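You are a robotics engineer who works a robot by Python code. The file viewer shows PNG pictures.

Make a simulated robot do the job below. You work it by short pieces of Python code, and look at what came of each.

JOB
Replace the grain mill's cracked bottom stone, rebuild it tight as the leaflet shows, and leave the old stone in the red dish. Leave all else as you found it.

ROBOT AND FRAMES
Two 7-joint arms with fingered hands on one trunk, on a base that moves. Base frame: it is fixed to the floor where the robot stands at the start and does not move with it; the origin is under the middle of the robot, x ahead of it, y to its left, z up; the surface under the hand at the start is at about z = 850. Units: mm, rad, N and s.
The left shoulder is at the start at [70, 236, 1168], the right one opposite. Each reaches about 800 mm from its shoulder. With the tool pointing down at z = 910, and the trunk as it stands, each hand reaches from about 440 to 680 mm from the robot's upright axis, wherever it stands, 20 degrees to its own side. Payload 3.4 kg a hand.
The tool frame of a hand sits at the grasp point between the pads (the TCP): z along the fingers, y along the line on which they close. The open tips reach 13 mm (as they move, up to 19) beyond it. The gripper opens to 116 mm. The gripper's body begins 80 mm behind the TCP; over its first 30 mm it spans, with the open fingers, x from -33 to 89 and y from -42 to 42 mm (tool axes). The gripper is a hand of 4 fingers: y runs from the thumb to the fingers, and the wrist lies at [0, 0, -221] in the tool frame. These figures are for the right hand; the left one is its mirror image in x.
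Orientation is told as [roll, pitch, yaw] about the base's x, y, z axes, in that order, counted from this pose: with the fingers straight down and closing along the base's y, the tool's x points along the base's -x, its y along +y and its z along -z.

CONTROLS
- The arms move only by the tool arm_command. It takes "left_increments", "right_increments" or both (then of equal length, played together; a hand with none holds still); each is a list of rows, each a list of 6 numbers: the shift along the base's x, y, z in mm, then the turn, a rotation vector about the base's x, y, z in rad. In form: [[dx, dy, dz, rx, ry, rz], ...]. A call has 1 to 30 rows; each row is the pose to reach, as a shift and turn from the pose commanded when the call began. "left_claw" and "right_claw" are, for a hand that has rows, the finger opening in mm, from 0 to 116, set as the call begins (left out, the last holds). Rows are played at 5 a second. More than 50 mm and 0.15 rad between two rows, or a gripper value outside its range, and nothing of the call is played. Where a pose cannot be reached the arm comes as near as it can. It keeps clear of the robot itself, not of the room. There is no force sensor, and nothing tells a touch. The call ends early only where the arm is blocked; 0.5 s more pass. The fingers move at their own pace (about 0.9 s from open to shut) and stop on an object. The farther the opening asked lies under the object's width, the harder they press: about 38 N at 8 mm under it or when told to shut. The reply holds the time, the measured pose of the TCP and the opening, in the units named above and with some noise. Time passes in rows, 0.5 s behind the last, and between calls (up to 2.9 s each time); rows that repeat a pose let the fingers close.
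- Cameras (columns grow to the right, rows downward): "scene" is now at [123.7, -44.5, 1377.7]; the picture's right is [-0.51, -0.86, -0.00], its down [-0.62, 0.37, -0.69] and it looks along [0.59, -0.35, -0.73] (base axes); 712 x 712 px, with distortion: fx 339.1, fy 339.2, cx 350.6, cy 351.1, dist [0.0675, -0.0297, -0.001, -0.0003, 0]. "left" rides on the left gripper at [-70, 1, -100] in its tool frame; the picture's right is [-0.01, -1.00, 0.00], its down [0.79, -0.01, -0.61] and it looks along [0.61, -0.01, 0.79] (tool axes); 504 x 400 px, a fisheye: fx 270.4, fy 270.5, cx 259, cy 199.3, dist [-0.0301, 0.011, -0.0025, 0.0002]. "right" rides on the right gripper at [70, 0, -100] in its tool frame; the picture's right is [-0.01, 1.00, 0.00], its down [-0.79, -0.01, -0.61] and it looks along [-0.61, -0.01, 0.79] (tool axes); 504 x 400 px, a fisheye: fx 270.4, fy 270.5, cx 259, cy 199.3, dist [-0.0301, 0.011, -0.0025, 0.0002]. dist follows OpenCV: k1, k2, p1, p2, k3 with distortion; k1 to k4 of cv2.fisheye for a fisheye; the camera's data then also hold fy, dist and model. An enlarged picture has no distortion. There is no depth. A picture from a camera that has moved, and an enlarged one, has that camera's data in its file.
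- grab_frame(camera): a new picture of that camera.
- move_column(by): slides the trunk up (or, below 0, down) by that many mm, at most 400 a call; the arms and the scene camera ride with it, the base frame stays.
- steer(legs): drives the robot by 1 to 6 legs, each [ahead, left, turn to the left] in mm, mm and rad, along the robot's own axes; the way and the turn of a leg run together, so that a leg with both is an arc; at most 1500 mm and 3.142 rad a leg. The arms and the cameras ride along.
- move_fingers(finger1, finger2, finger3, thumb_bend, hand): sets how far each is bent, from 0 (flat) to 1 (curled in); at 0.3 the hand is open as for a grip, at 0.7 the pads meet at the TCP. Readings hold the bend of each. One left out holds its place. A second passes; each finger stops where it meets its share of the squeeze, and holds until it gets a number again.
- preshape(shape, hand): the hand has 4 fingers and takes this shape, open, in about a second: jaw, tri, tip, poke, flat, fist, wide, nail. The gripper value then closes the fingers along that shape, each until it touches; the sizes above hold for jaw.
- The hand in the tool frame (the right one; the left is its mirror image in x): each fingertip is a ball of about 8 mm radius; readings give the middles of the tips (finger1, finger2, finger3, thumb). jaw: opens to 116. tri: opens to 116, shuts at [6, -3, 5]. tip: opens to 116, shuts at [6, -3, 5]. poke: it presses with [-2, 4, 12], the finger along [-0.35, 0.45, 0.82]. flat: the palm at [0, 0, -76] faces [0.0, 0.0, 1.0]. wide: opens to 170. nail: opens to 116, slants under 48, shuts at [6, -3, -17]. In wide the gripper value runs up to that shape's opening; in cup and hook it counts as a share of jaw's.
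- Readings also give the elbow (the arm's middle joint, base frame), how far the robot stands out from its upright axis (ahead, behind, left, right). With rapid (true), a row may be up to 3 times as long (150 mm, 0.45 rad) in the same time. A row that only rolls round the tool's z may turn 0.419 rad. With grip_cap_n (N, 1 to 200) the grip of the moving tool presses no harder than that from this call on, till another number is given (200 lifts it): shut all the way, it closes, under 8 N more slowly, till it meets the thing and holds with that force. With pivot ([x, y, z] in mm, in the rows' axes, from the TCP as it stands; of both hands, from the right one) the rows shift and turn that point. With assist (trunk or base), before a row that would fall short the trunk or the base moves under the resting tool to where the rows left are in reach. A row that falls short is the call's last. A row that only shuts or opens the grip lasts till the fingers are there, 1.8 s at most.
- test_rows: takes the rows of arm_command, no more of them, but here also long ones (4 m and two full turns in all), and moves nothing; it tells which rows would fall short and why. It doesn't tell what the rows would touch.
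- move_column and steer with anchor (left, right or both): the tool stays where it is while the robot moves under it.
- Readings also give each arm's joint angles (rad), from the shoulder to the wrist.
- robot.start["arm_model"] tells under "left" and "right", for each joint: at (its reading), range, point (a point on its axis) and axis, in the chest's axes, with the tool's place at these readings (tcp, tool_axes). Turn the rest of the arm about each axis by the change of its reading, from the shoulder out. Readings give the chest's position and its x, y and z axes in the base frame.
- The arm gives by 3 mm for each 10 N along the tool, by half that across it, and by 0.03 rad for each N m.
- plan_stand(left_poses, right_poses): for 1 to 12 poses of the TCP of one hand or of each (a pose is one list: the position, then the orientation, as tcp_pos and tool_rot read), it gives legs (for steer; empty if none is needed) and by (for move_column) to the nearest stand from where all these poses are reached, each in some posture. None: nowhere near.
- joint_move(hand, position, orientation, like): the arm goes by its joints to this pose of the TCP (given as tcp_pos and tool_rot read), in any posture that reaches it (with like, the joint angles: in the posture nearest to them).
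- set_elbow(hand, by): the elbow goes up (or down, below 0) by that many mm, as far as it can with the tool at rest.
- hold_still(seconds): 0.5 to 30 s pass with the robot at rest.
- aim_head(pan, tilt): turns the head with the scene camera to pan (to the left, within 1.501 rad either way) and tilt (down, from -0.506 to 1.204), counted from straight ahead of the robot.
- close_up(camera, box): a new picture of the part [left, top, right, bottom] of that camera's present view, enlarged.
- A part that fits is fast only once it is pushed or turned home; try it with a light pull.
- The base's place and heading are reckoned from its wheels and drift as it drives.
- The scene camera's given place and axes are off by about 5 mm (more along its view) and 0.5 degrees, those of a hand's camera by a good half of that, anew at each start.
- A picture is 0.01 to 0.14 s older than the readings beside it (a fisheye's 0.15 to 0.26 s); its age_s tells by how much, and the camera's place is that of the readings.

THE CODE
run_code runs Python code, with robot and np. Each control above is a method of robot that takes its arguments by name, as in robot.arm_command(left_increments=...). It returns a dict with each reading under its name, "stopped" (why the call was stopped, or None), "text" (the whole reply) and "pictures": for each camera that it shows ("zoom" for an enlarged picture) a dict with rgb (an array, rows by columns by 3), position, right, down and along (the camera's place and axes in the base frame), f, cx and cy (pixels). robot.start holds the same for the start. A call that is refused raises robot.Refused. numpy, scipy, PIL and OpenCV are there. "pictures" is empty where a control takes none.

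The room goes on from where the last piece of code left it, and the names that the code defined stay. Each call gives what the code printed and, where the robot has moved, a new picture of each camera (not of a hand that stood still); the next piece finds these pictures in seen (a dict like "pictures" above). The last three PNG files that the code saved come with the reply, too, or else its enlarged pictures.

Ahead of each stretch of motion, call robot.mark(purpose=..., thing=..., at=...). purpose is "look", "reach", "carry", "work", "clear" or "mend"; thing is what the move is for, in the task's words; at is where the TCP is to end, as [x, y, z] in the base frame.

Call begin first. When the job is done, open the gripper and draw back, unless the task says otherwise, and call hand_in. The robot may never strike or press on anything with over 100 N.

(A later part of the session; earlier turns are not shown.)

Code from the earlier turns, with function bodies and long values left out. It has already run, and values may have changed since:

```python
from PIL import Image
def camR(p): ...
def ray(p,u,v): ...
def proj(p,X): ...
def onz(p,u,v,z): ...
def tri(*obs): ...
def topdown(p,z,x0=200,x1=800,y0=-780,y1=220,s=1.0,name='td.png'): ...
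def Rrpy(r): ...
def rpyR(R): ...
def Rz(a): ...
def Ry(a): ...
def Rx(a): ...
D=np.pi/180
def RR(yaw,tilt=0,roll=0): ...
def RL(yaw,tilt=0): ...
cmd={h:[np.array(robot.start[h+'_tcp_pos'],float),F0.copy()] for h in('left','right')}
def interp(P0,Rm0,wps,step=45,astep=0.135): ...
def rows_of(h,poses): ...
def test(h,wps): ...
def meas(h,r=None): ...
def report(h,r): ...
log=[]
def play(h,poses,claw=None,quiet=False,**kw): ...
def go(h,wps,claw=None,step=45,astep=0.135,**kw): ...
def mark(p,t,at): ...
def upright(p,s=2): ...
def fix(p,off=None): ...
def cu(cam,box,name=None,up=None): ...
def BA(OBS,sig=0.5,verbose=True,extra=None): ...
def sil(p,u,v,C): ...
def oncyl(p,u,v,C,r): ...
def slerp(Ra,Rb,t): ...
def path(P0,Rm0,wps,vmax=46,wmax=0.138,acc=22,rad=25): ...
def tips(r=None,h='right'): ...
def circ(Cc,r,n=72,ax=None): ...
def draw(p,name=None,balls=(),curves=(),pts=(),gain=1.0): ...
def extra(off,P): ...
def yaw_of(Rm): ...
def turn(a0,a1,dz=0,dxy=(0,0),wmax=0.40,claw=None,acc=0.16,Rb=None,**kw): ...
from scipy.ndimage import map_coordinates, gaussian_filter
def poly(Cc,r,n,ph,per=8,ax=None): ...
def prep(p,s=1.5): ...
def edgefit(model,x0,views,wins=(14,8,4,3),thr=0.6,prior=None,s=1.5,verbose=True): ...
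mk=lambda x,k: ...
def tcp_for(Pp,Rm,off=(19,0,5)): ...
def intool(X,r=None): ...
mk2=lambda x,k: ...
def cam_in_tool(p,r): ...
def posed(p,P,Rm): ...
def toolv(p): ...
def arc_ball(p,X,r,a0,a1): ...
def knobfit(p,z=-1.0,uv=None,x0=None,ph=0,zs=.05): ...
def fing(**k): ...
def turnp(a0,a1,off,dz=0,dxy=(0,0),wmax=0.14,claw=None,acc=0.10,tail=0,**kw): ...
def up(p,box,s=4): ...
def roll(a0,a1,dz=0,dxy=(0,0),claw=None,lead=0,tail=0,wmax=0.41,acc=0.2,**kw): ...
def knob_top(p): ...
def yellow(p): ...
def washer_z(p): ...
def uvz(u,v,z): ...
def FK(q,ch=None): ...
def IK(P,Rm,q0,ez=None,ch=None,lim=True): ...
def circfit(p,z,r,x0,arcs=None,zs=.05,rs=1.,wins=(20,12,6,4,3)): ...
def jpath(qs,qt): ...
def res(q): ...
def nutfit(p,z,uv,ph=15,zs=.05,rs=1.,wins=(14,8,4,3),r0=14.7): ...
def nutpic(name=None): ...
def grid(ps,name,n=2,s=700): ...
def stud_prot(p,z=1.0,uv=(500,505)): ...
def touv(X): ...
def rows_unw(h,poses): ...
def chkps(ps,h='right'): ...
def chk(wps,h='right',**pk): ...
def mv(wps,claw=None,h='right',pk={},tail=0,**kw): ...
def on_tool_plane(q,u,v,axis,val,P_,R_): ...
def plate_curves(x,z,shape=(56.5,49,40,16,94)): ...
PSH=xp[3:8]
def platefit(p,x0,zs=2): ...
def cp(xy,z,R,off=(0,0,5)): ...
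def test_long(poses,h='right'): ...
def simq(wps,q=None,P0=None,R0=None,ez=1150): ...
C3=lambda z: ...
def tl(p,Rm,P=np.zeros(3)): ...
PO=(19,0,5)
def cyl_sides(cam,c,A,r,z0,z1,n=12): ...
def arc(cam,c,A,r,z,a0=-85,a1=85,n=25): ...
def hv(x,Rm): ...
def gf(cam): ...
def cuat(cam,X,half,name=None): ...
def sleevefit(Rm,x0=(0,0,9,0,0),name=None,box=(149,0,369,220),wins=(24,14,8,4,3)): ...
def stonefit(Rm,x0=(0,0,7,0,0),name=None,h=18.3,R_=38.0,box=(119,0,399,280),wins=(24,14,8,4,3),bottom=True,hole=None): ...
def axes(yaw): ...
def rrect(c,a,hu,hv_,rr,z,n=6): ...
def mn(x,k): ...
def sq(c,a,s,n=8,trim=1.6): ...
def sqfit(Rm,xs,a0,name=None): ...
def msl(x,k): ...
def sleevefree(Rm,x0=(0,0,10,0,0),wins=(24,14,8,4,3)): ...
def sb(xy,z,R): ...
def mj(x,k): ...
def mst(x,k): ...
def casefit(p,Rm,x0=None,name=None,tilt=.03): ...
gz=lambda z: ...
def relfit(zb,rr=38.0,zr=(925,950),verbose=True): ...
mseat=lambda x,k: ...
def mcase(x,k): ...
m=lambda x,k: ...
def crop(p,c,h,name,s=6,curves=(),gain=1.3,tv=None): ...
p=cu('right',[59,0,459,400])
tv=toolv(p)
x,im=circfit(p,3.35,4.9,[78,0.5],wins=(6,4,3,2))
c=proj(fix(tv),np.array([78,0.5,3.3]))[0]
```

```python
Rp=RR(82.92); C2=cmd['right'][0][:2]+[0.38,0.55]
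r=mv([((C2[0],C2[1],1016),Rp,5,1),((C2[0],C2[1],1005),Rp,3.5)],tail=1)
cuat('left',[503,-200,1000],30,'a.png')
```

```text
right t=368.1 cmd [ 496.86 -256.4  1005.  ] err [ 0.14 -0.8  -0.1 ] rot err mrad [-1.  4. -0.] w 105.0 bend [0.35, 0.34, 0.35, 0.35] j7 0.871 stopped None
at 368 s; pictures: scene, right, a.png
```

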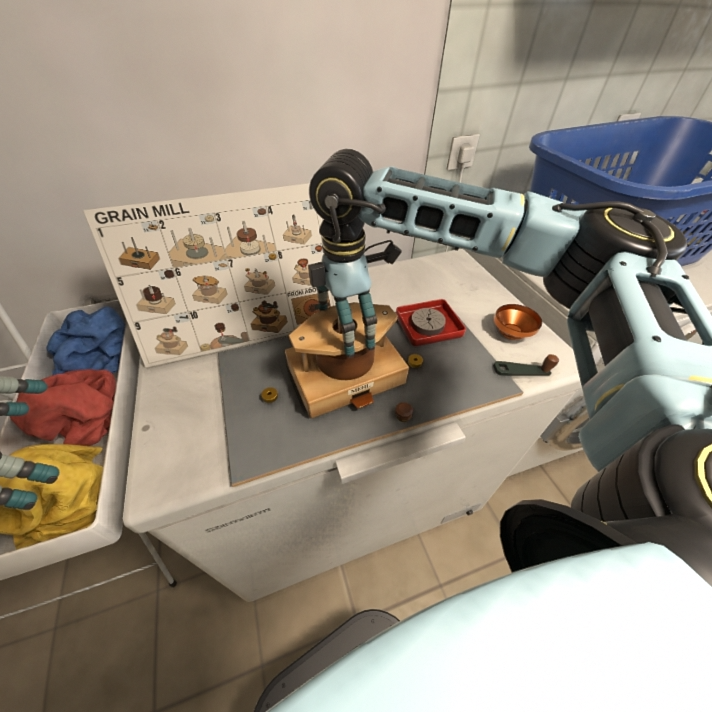

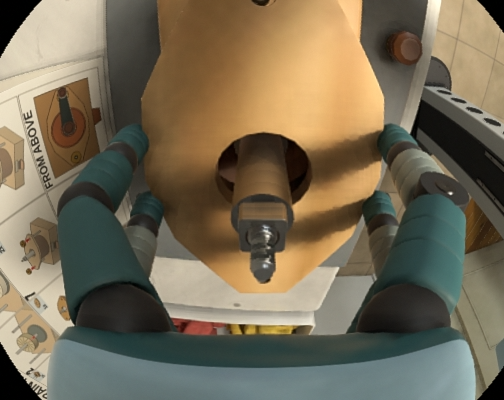

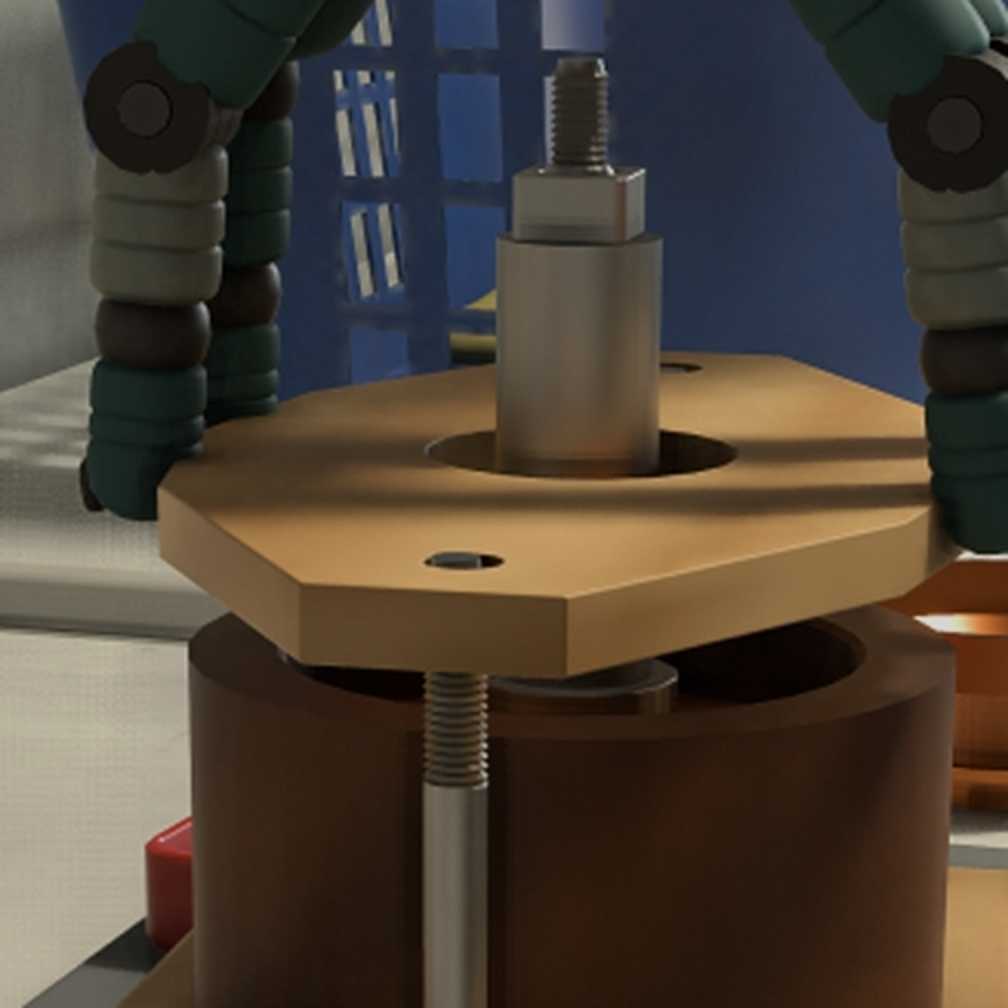

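```python
C3=cmd['right'][0][:2]+[0.45,0]
r=mv([((C3[0],C3[1],1000),Rp,6,1),((C3[0],C3[1],985.2),Rp,6)],tail=1)
p=cu('right',[59,0,459,400],'b.png'); x,im=platefit(p,[0,0.5,0,3.2]); print(x)
cuat('left',[503,-200,995],34,'a.png')
```

```text
right t=369.7 cmd [ 497.31 -256.4   985.2 ] err [ 0.99 -0.5   1.3 ] rot err mrad [1. 5. 2.] w 105.0 bend [0.35, 0.34, 0.35, 0.35] j7 0.867 stopped None
fit [-0.18  0.46 -0.14  3.15] n [120] inl 0.85
[-0.18  0.46 -0.14  3.15]
at 370 s; pictures: scene, right, b.png, a.png
```

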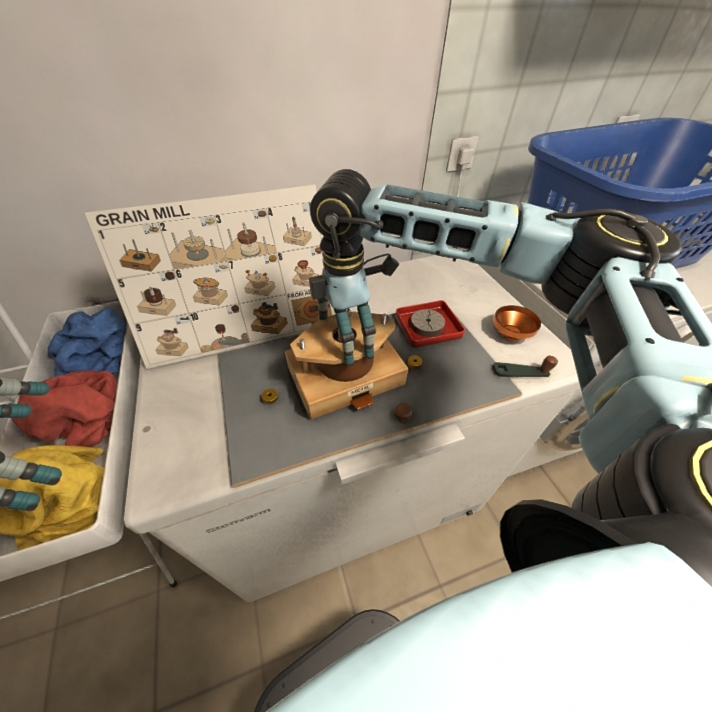

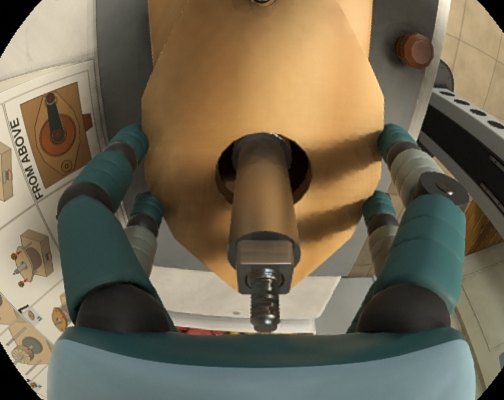

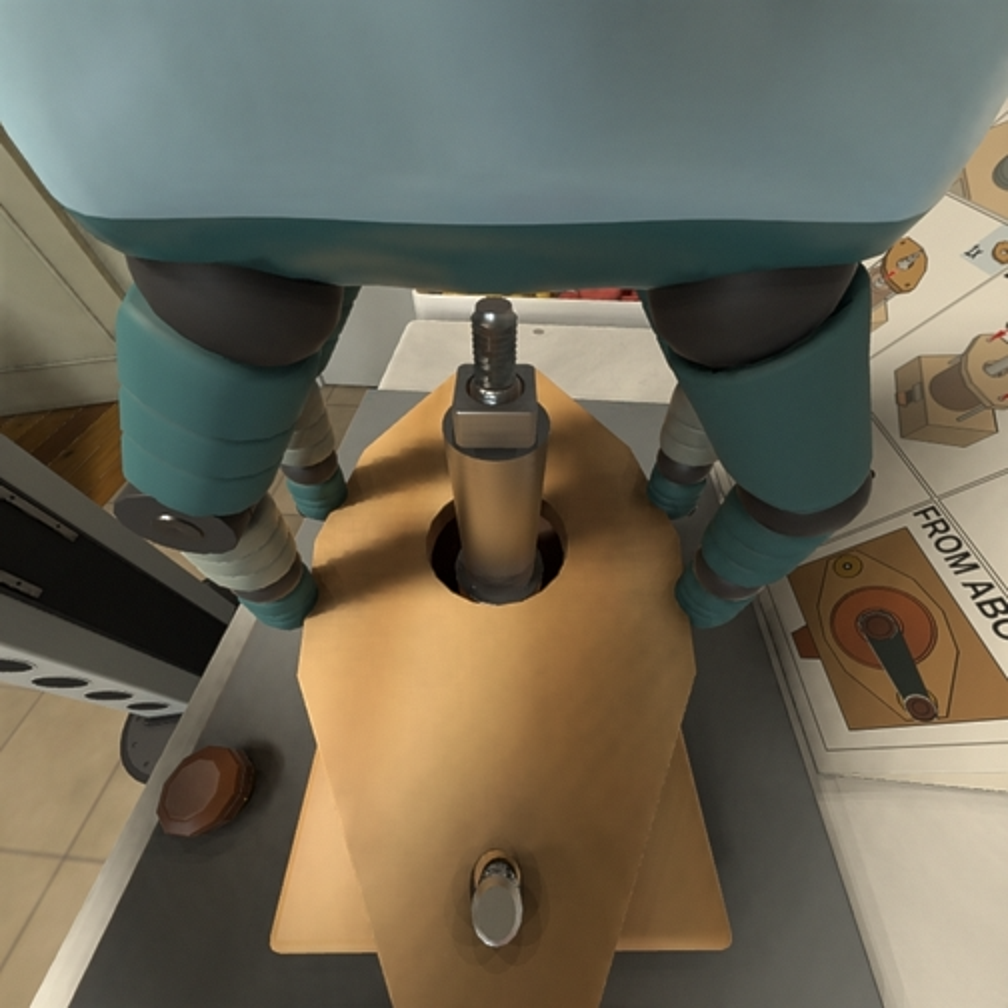

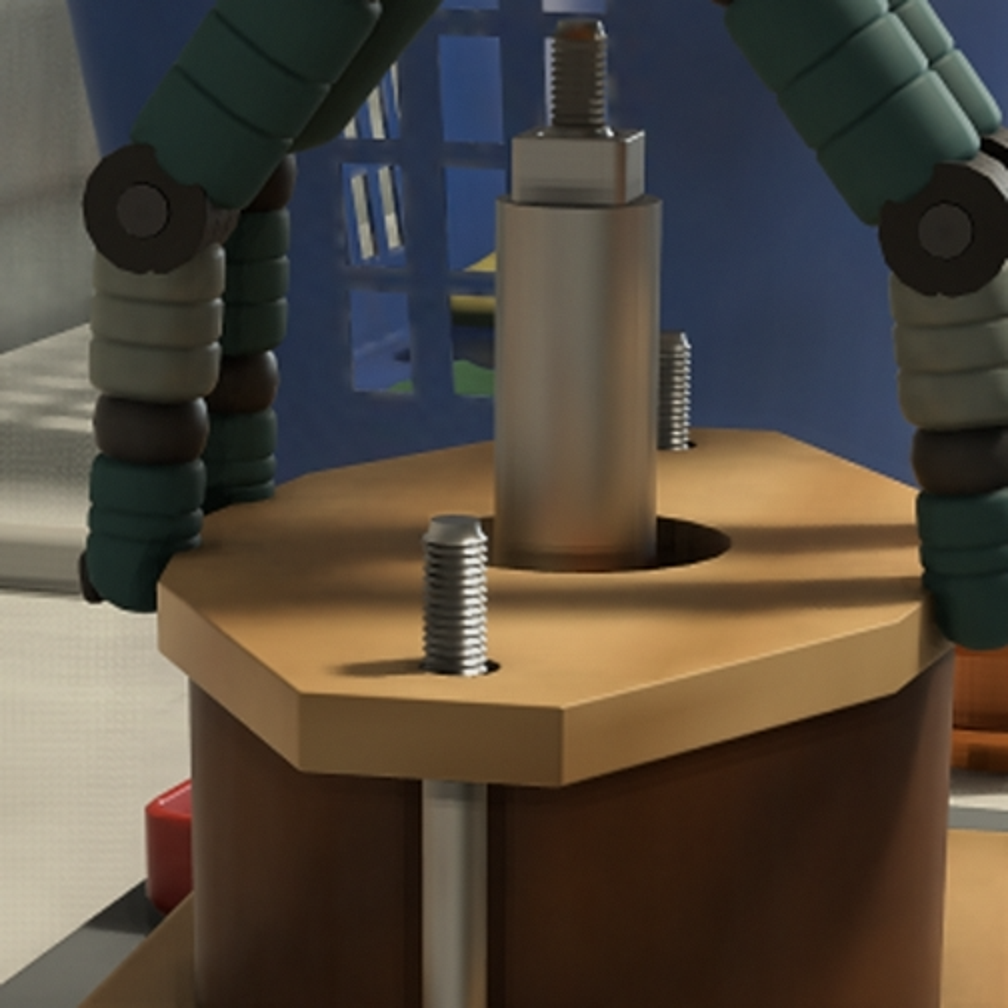

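```python
PLATE_BACK=(cmd['right'][0].copy(),82.92)
p=cu('right',[59,0,459,400]); tv=toolv(p)
x3,im=circfit(p,-15.3,2.9,[77.2,0.5],wins=(5,3,2),rs=.1)
print('stud R cmd',cmd['right'][0]+Rp@np.array([x3[0],x3[1],-15.3]))
c=proj(fix(tv),np.array([78,0.5,-15]))[0]
crop(p,c,60,'a.png',s=7,tv=tv,curves=[circ([x3[0],x3[1],-15.3],2.9,36)])
s=gf('scene')
for uv in [(146,366),(215,355),(285,343)]: print(onz(fix(s),uv[0],uv[1],850))
cuat('scene',[524,-105,868],20,'b.png'); cuat('scene',[450,-394,868],20,'c.png')
```

```text
fit [ 77.17   0.92   3.1  -15.3 ] n [46] inl 0.9
stud R cmd [ 486.89 -332.87 1000.5 ]
[744.64  79.31 850.  ]
[703.14 -50.21 850.  ]
[ 659.51 -194.22  850.  ]
at 370 s; pictures: a.png, b.png, c.png
```

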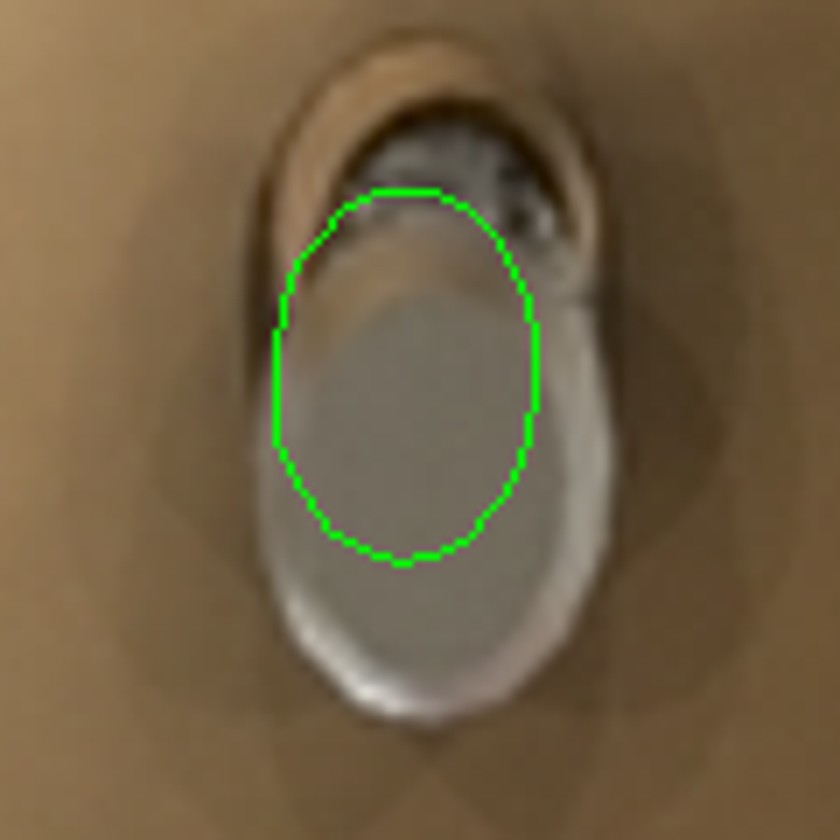

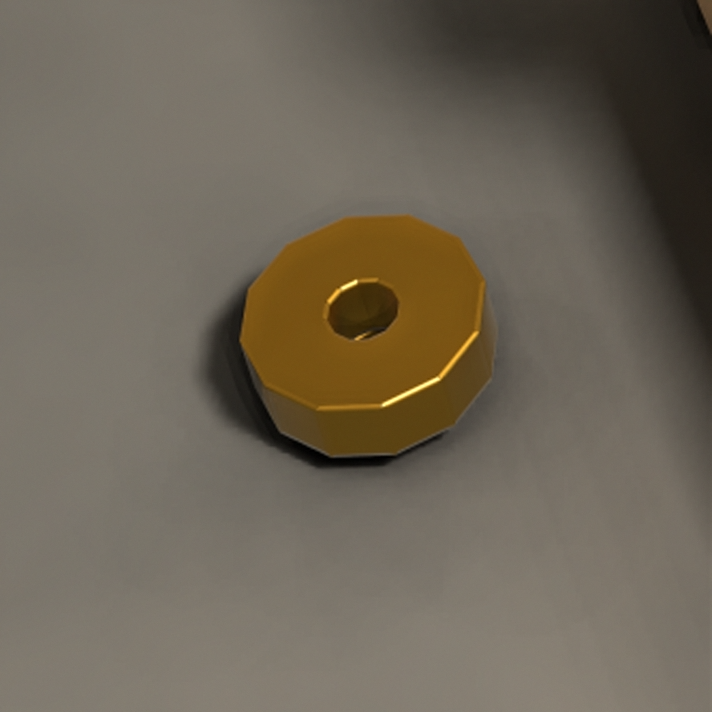

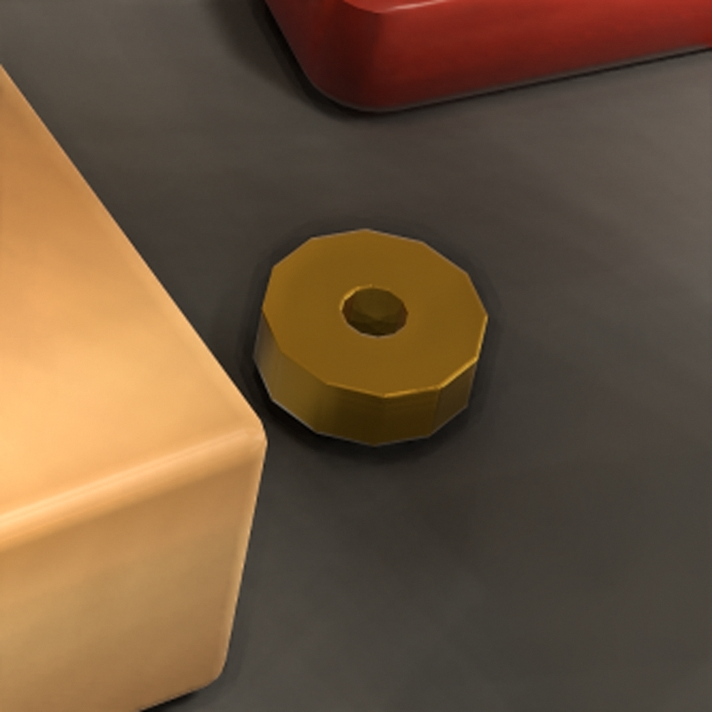

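```python
print(PO)
NL=np.array([524.73,-105.56,0])+RR(258)@np.array([-1.0,-1.3,0]); print(NL)
P0=cmd['right'][0].copy()
w1=[(P0+[0,0,40],Rp,20,25),((508,-165,1040),RR(90),40)]
w2=[((520,-122,1030),RR(170),40,30),((NL[0],NL[1],985),RR(250),40,30),((NL[0],NL[1],950),RR(295),30,10),((NL[0],NL[1],900),RR(295),25)]
q=simq(w1+w2)
print(robot.start['arm_model']['right'][-1] if isinstance(robot.start['arm_model']['right'],list) else robot.start['arm_model']['right'])
```

```text
(19, 0, 5)
[ 523.25 -106.27    0.  ]
[ 497. -256. 1025.] q [ 1.28  0.86 -1.02  1.67 -1.74  1.91  0.85] err 0.0 elbow [ 263. -426. 1150.]
[ 508 -165 1040] q [ 1.33  0.59 -1.03  1.57 -1.78  1.97  0.89] err 0.0 elbow [ 308. -366. 1150.]
[ 520 -122 1030] q [ 1.35  0.45 -1.08  1.46 -1.82  1.93 -0.48] err 0.0 elbow [ 324. -332. 1150.]
[ 523. -106.  985.] q [ 1.37  0.45 -1.25  1.44 -1.78  1.78 -1.85] err 0.0 elbow [ 325. -331. 1150.]
[ 523. -106.  950.] q [ 1.38  0.47 -1.37  1.44 -1.75  1.66 -2.63] err 0.0 elbow [ 323. -335. 1150.]
[ 523. -106.  900.] q [ 1.4   0.47 -1.55  1.41 -1.71  1.49 -2.63] err 0.0 elbow [ 323. -334. 1150.]
{'at': [0.3625, 1.97309, -0.16406, 2.20435, -1.139, 1.52245, 2.08741], 'range': [[-1.15192, 2.96706], [-0.40143, 2.56563], [-2.56563, 2.56563], [0.03491, 2.51327], [-2.86234, 2.86234], [-2.00713, 2.00713], [-3.00197, 3.00197]], 'point': [[67.5, -167.4, 0.5], [67.5, -234.3, 0.6], [56.0, -309.7, 30.7], [57.2, -487.6, 107.1], [154.9, -462.1, 114.6], [334.2, -360.3, 105.0], [334.4, -360.4, 50.0]], 'axis': [[0.0, -1.0, 0.0015], [-0.9342, -0.0005, -0.3567], [-0.1397, -0.9196, 0.3672], [-0.1712, 0.3877, 0.9057], [0.8687, 0.4931, -0.0469], [-0.4938, 0.8696, -0.0035], [0.003, -0.0023, -1.0]], 'slides': [False, False, False, False, False, False, False], 'tcp': [334.9, -360.8, -116.5], 'tool_axes':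 [[-1.0, 0.0002, -0.003], [0.0002, 1.0, -0.0023], [0.003, -0.0023, -1.0]]}
at 370 s; pictures: none, as the robot has not moved
```

```python
mark('clear','plate',[508,-165,1040])
r=mv(w1,claw=116)
RL_=RR(296)
mark('reach','left brass nut',[NL[0],NL[1],875])
w2=[((520,-122,1030),RR(165),46,30),((NL[0],NL[1],985),RR(245),46,30),((NL[0],NL[1],950),RL_,40,10),((NL[0],NL[1],900),RL_,30)]
try:
    r=mv(w2,claw=30,tail=1,pk=dict(wmax=0.30))
except robot.Refused as e:
    print('refused',e); r=mv(w2,claw=30,tail=1)
print(r['right_fingertips'])
p=cu('right',[179,90,339,250],'a.png')
cuat('left',[515,-130,930],70,'b.png')
```

```text
right t=371.6 cmd [ 508. -165. 1040.] err [-1.4  1.1 -1.4] rot err mrad [-1. -3.  0.] w 115.1 bend [0.3, 0.3, 0.3, 0.23] j7 0.927 stopped None
refused row 2 steps farther than a row can; nothing moved
right t=378.8 cmd [ 523.25 -106.27  900.  ] err [1.45 0.37 1.  ] rot err mrad [ 2. -2. -2.] w 28.7 bend [0.6, 0.6, 0.6, 0.6] j7 -2.641 stopped None
right t=379.1 cmd [ 523.25 -106.27  900.  ] err [1.55 0.37 0.8 ] rot err mrad [ 2. -2. -2.] w 28.7 bend [0.6, 0.6, 0.6, 0.6] j7 -2.641 stopped None
[[19.2, 23.5, 4.2], [-18.6, 22.5, 4.7], [-18.8, -23.2, 4.6], [19.9, -22.6, 5.2]]
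at 379 s; pictures: scene, right, a.png, b.png
```

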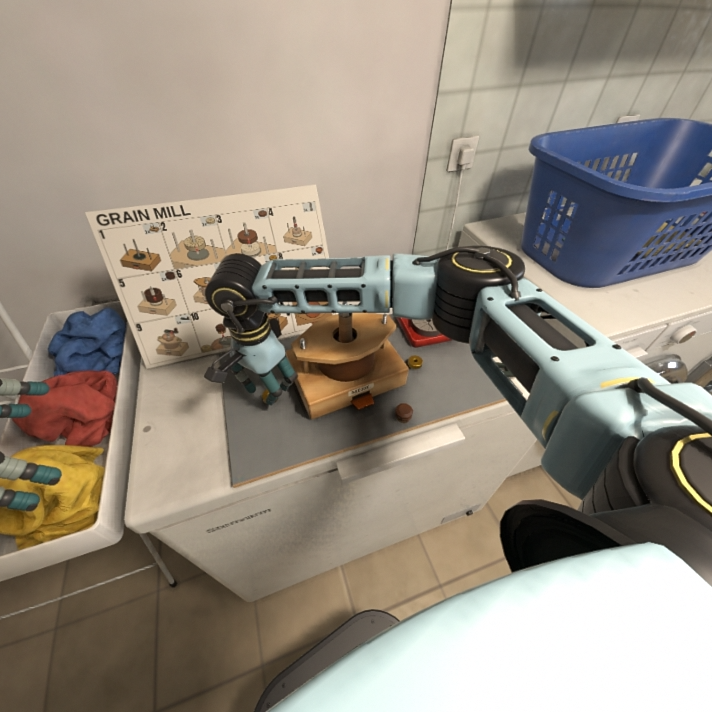

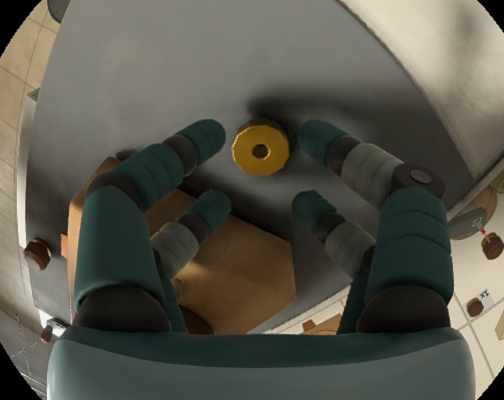

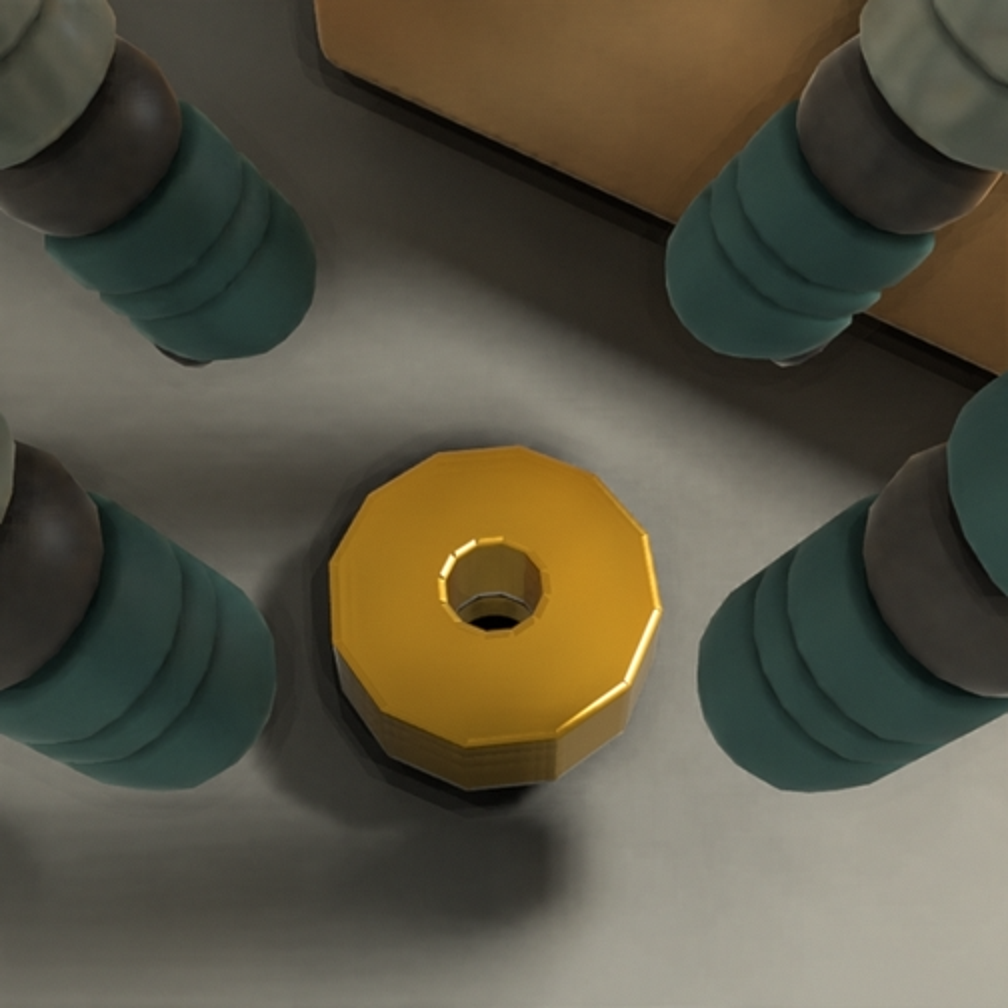

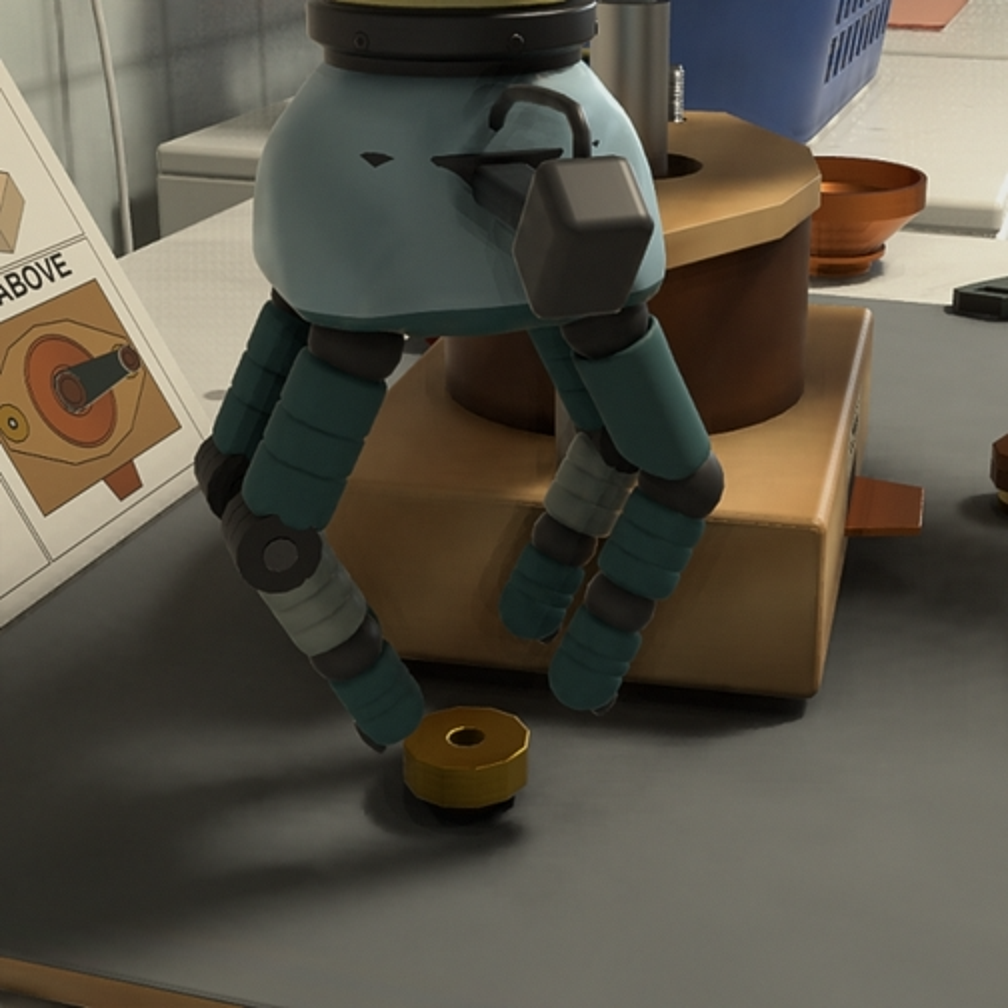

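```python
def nutfree(p,z,uv,zs=5,r0=15.1,rs=.05):
    tv=toolv(p); best=None
    for ph in (0,8,15,22):
        x0=onz(fix(tv),*uv,z); m=lambda x,k:[poly([x[0],x[1],x[4]],x[2],12,x[3]*D,per=6)]
        x=edgefit(m,[x0[0],x0[1],r0,ph,z],[tv],prior=[3,3,rs,10,zs],wins=(16,10,6,4,3),verbose=False)
        uvp=proj(fix(tv),m(x,0)[0]); g=prep(p)
        G=np.sqrt(sum(np.gradient(c,axis=a)**2 for c in g for a in (0,1)))
        sc=np.mean(map_coordinates(G,[uvp[:,1],uvp[:,0]],order=1).clip(0,4))
        if best is None or sc>best[0]: best=(sc,x,m)
    sc,x,m=best; print('nut',x.round(2),'score',round(sc,2)); return x,draw(tv,curves=m(x,0),gain=1.3)
x,im=nutfree(p,26,(495,590)); im.save('a.png')
x2,im=nutfree(p,26,(495,590),zs=.02,rs=1)
# look back at the log for how the nut sat in the hand when it was taken off
for e in log:
    if e[0]=='right' and abs(e[1][0]-507.6)<4 and abs(e[1][1]+180.5)<4:
        r=e[3]; print(r['clock'],e[1],r['right_gripper_width'],r['right_tcp_pos'],round(r['right_tool_rot'][2]/D),r['right_fingertips'])
```

```text
nut [ 0.5  -0.27 15.1   9.67 26.88] score 4.0
nut [ 0.92 -0.28 15.    9.52 26.  ] score 4.0
165.1 [ 507.  -179.9 1019.4] 30.0 [506.3, -178.7, 1019.3] -28 [[19.0, 24.2, 5.2], [-18.9, 23.7, 5.1], [-19.3, -24.2, 5.3], [17.5, -24.0, 4.9]]
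166.0 [ 507.58 -180.54  997.4 ] 30.0 [507.3, -180.0, 998.0] -28 [[19.0, 24.2, 5.2], [-18.9, 23.7, 5.1], [-19.3, -24.2, 5.3], [17.5, -24.0, 4.9]]
167.6 [ 507.58 -180.54  997.4 ] 8.1 [508.3, -181.5, 996.6] -28 [[19.4, 10.7, 4.3], [-19.1, 7.3, 2.1], [-19.6, -6.6, 2.3], [18.9, -9.1, 4.3]]
169.4 [ 507.58 -180.54  997.4 ] 5.5 [508.1, -179.0, 997.1] -8 [[18.8, 9.1, 3.3], [-19.3, 7.1, 3.2], [-18.4, -5.5, 2.0], [19.0, -4.4, 2.4]]
173.0 [ 507.58 -180.54  998.2 ] 5.4 [507.6, -179.3, 997.8] -58 [[18.7, 7.4, 4.4], [-19.0, 6.4, 2.2], [-19.1, -7.1, 1.6], [19.0, -5.6, 2.9]]
177.5 [ 507.58 -180.54  997.8 ] 31.2 [506.7, -182.3, 998.4] -28 [[18.9, 23.5, 4.6], [-18.4, 23.0, 5.2], [-18.8, -23.2, 3.8], [17.4, -23.1, 4.0]]
182.7 [ 507.58 -180.54  999.1 ] 3.8 [507.4, -181.3, 1000.3] -58 [[19.7, 10.4, 4.1], [-18.5, 8.7, 4.3], [-19.5, -8.0, 4.3], [19.1, -8.5, 3.9]]
187.2 [ 507.58 -180.54  999.  ] 29.4 [508.9, -180.3, 999.8] -28 [[19.4, 23.1, 4.5], [-19.0, 22.6, 5.5], [-18.4, -23.7, 5.1], [19.6, -22.9, 4.8]]
192.2 [ 507.58 -180.54 1000.6 ] 3.5 [506.9, -178.8, 1000.8] -58 [[18.9, 10.3, 4.0], [-19.2, 9.5, 4.4], [-18.6, -9.1, 4.1], [19.3, -7.8, 4.2]]
196.7 [ 507.58 -180.54 1000.  ] 30.7 [506.3, -181.4, 999.9] -28 [[19.3, 23.1, 5.6], [-18.8, 22.2, 4.8], [-18.7, -22.6, 5.0], [18.1, -23.9, 4.4]]
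200.5 [ 507.58 -180.54 1003.2 ] 4.0 [506.0, -181.7, 1004.2] 168 [[19.4, 7.7, 3.3], [-18.7, 7.7, 3.7], [-19.4, -8.1, 3.6], [19.1, -8.9, 4.4]]
at 379 s; pictures: a.png
```

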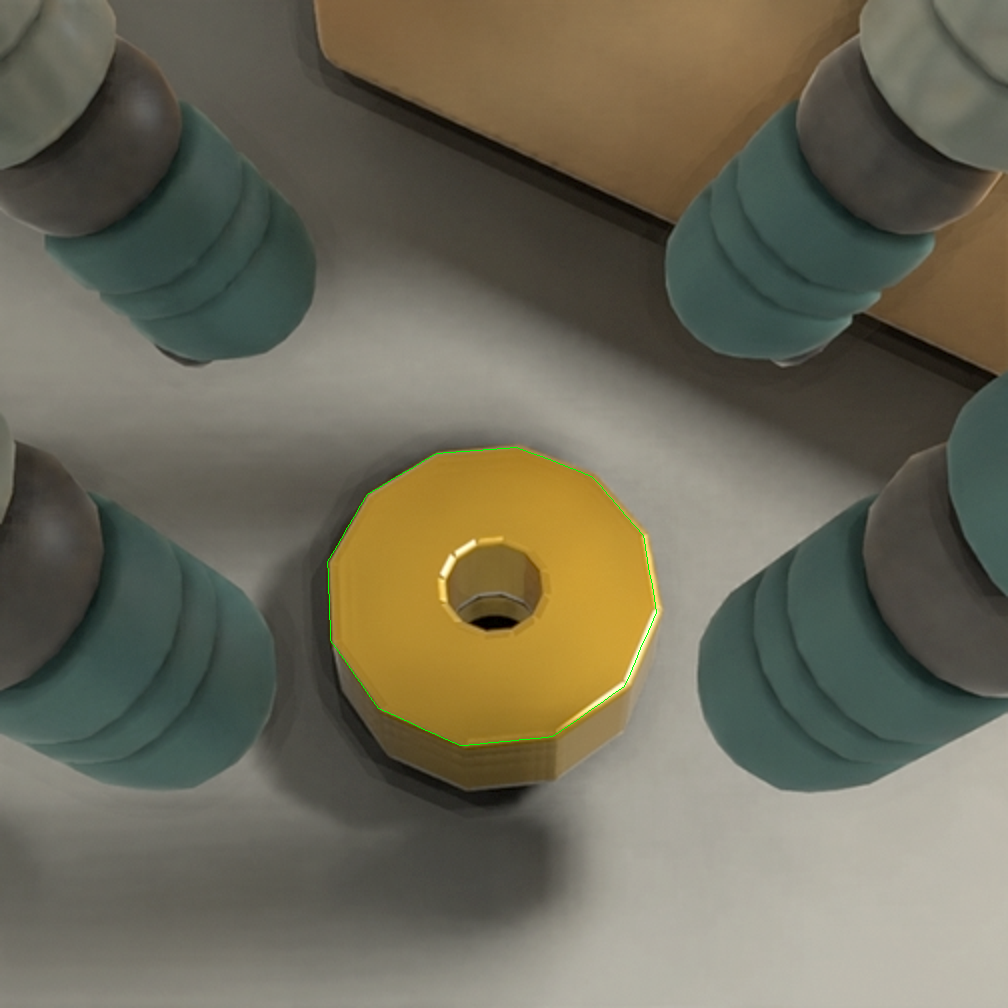

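```python
T=cmd['right'][0]+RL_@np.array([0.7,-0.27,0]); T[2]=874.4
r=mv([((T[0],T[1],T[2]),RL_,14)])
r=play('right',[(T,RL_)]*3,claw=4,grip_cap_n=8)
print(r['right_fingertips'])
p=cu('right',[179,90,339,250]); x,im=nutfree(p,0.5,(497,420)); im.save('a.png')
```

```text
right t=380.1 cmd [ 522.7  -105.76  874.4 ] err [ 0.2  -1.14  0.3 ] rot err mrad [ 2. -2. -2.] w 28.7 bend [0.6, 0.6, 0.6, 0.6] j7 -2.642 stopped None
right t=382.1 cmd [ 522.7  -105.76  874.4 ] err [ 0.6  -1.04  0.3 ] rot err mrad [ 2. -2. -2.] w 3.3 bend [0.69, 0.68, 0.68, 0.69] j7 -2.644 stopped None
[[18.7, 10.3, 5.3], [-18.4, 10.8, 5.0], [-18.6, -9.8, 3.9], [18.9, -9.7, 5.4]]
nut [ 0.7  -0.06 15.1  12.44 -0.74] score 3.94
at 382 s; pictures: scene, right, a.png
```

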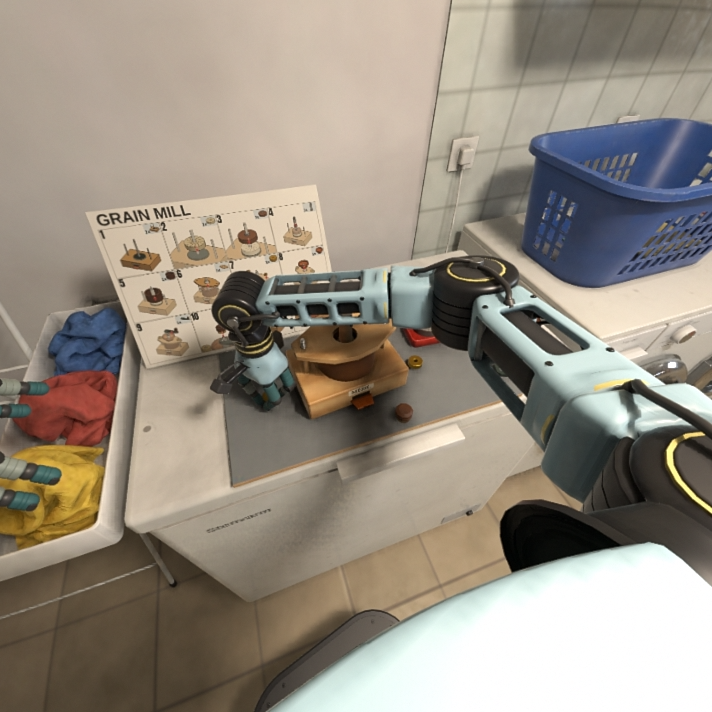

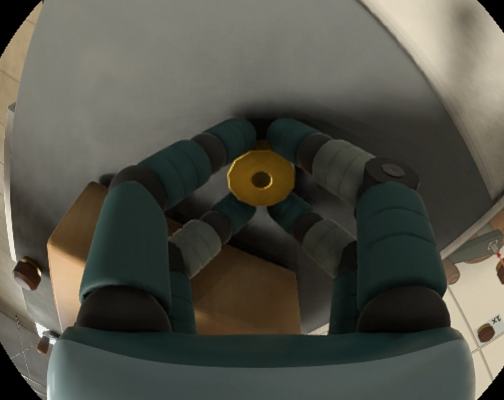

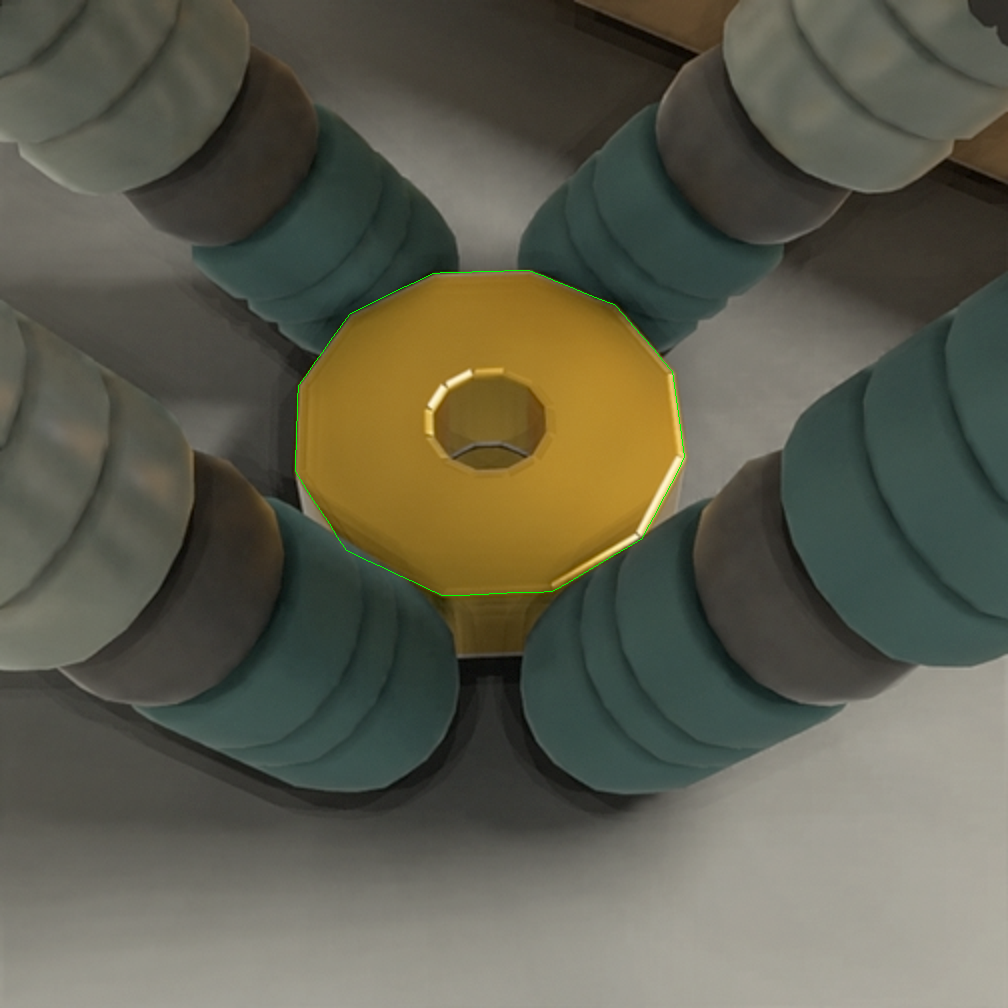

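```python
mark('carry','left brass nut',[507,-179.8,1001.5])
P0=cmd['right'][0].copy(); RL2=RR(300)
w=[((P0[0],P0[1],900),RL_,16,5),((P0[0]-2,P0[1]-2,1034),RL_,40,22),((507,-179.8,1032),RL2,30,10),((507,-179.8,1019),RL2,10)]
r=mv(w,tail=1); print(r['right_fingertips'])
p=cu('right',[179,90,339,250]); x,im=nutfree(p,-0.7,(490,420)); im.save('a.png')
pl_=cuat('left',[506,-179,1005],17,'b.png')
ps_=cuat('scene',[506,-179,1005],24,'c.png')
```

```text
right t=384.4 cmd [ 507.  -179.8 1019. ] err [ 1.9 -1.4  0.8] rot err mrad [-4.  0. -1.] w 5.1 bend [0.71, 0.72, 0.72, 0.68] j7 -2.775 stopped None
[[18.9, 5.6, 3.1], [-19.1, 4.2, 1.3], [-18.9, -5.6, 3.0], [18.6, -8.3, 3.3]]
nut [ 0.73 -0.89 15.1   7.31 -1.19] score 3.1
at 384 s; pictures: scene, right, a.png, b.png, c.png
```

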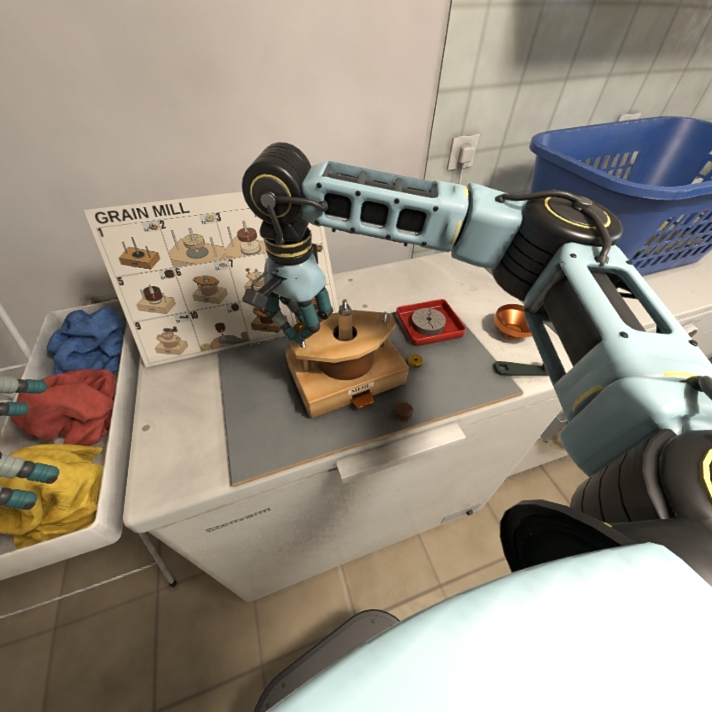

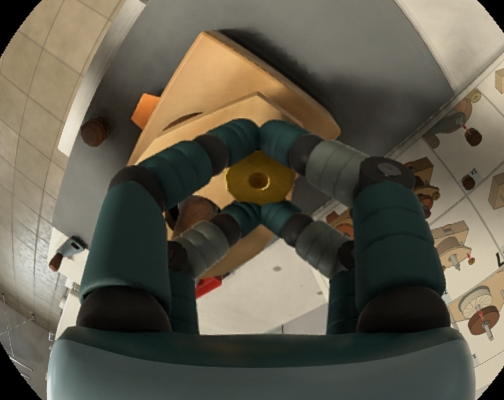

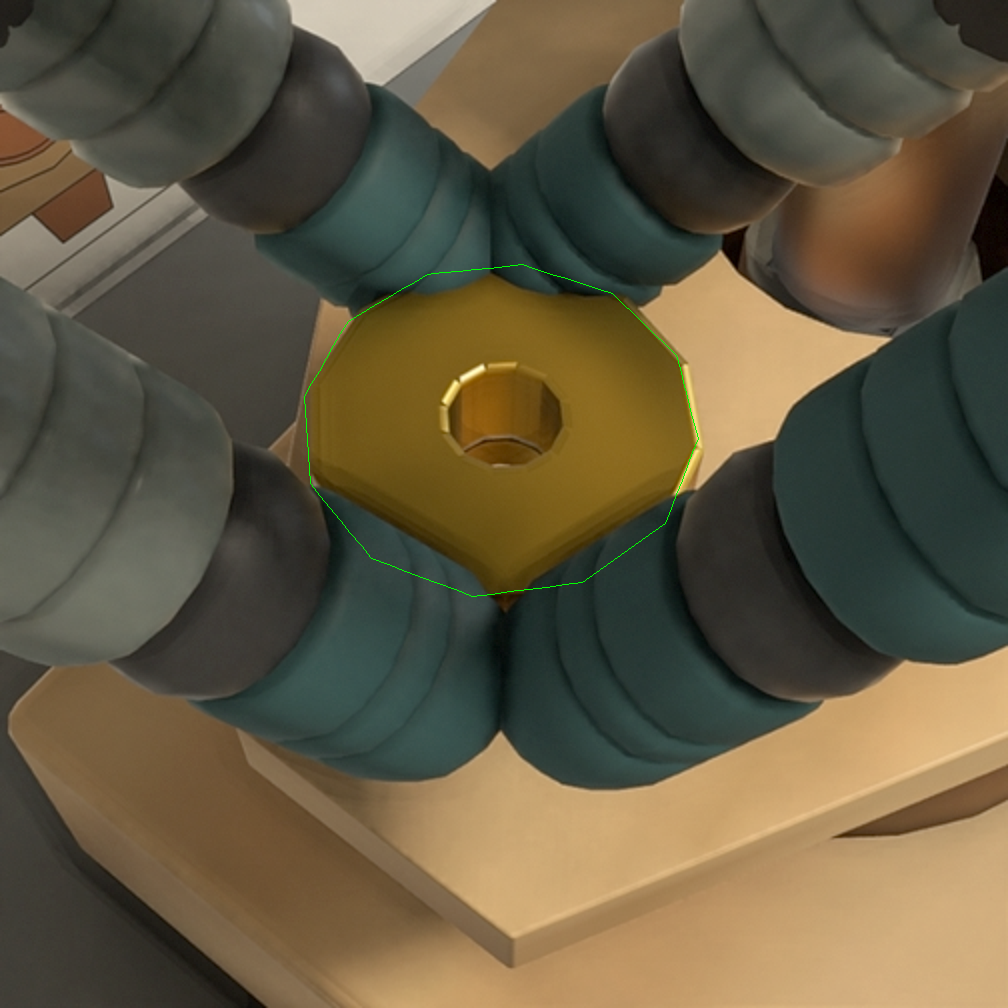

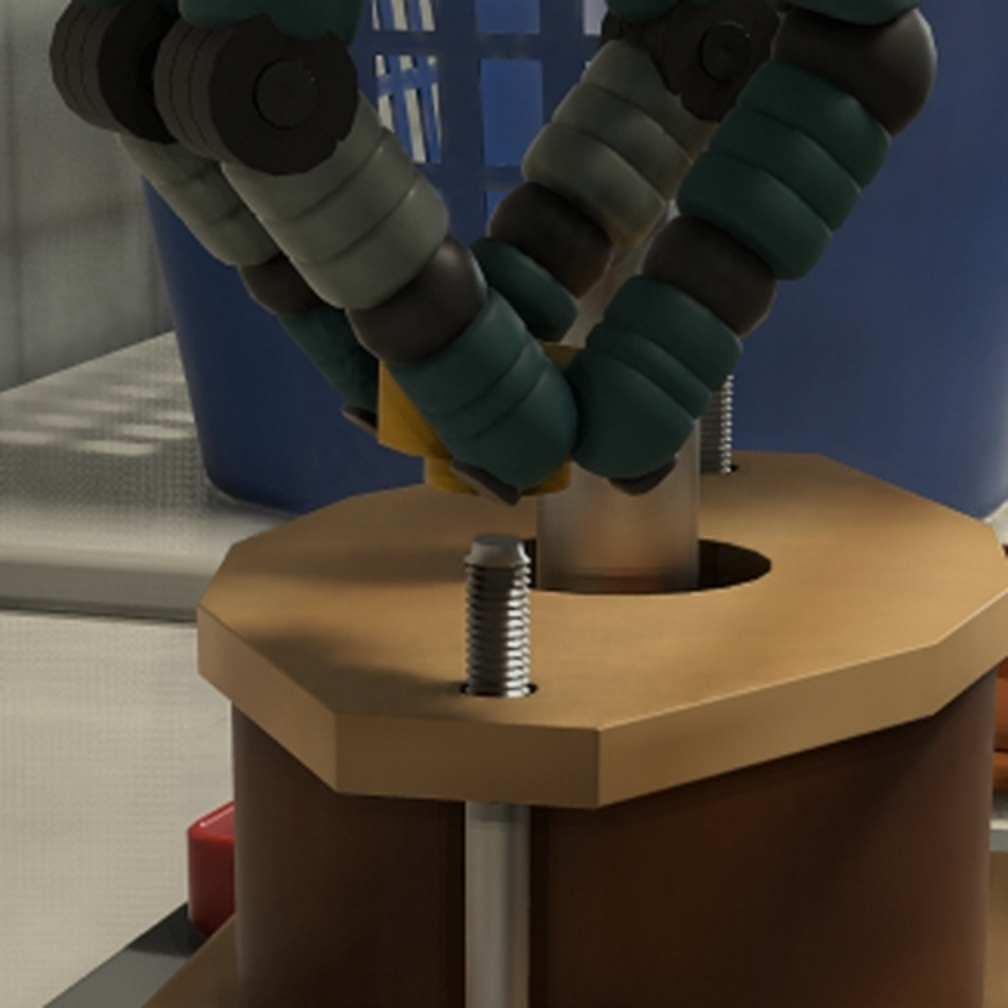

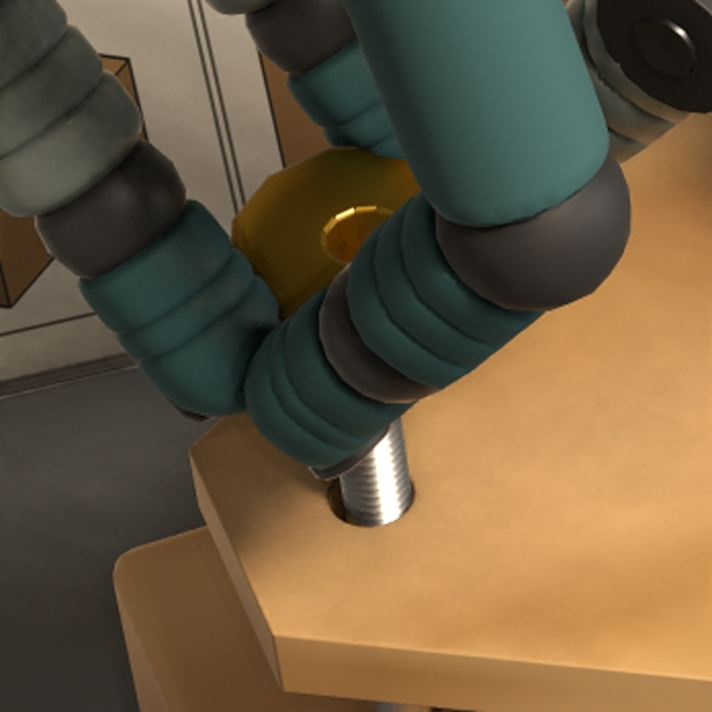

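```python
print(PSH)
S=fix(ps_); L=fix(pl_)
print('stud at plate top', onz(S,376,499,981.5), onz(L,498.5,689,981.5))
for z in (1019,1021,1023): print(z,'nut top', onz(S,368,238,z))
pr=cu('right',[59,0,459,400],'a.png')
I=draw(ps_,curves=[circ(np.r_[onz(S,376,499,981.5)[:2],z],r,36) for z,r in [(981.5,4),(1001,3),(1021.5,5),(1021.5,15.1)]],gain=1.3); I.save('b.png')
```

```text
[57.04 49.97 39.91 15.92 95.05]
stud at plate top [ 506.57 -179.3   981.5 ] [ 506.67 -181.28  981.5 ]
1019 nut top [ 508.27 -183.23 1019.  ]
1021 nut top [ 506.23 -182.48 1021.  ]
1023 nut top [ 504.2  -181.72 1023.  ]
at 384 s; pictures: a.png, b.png
```

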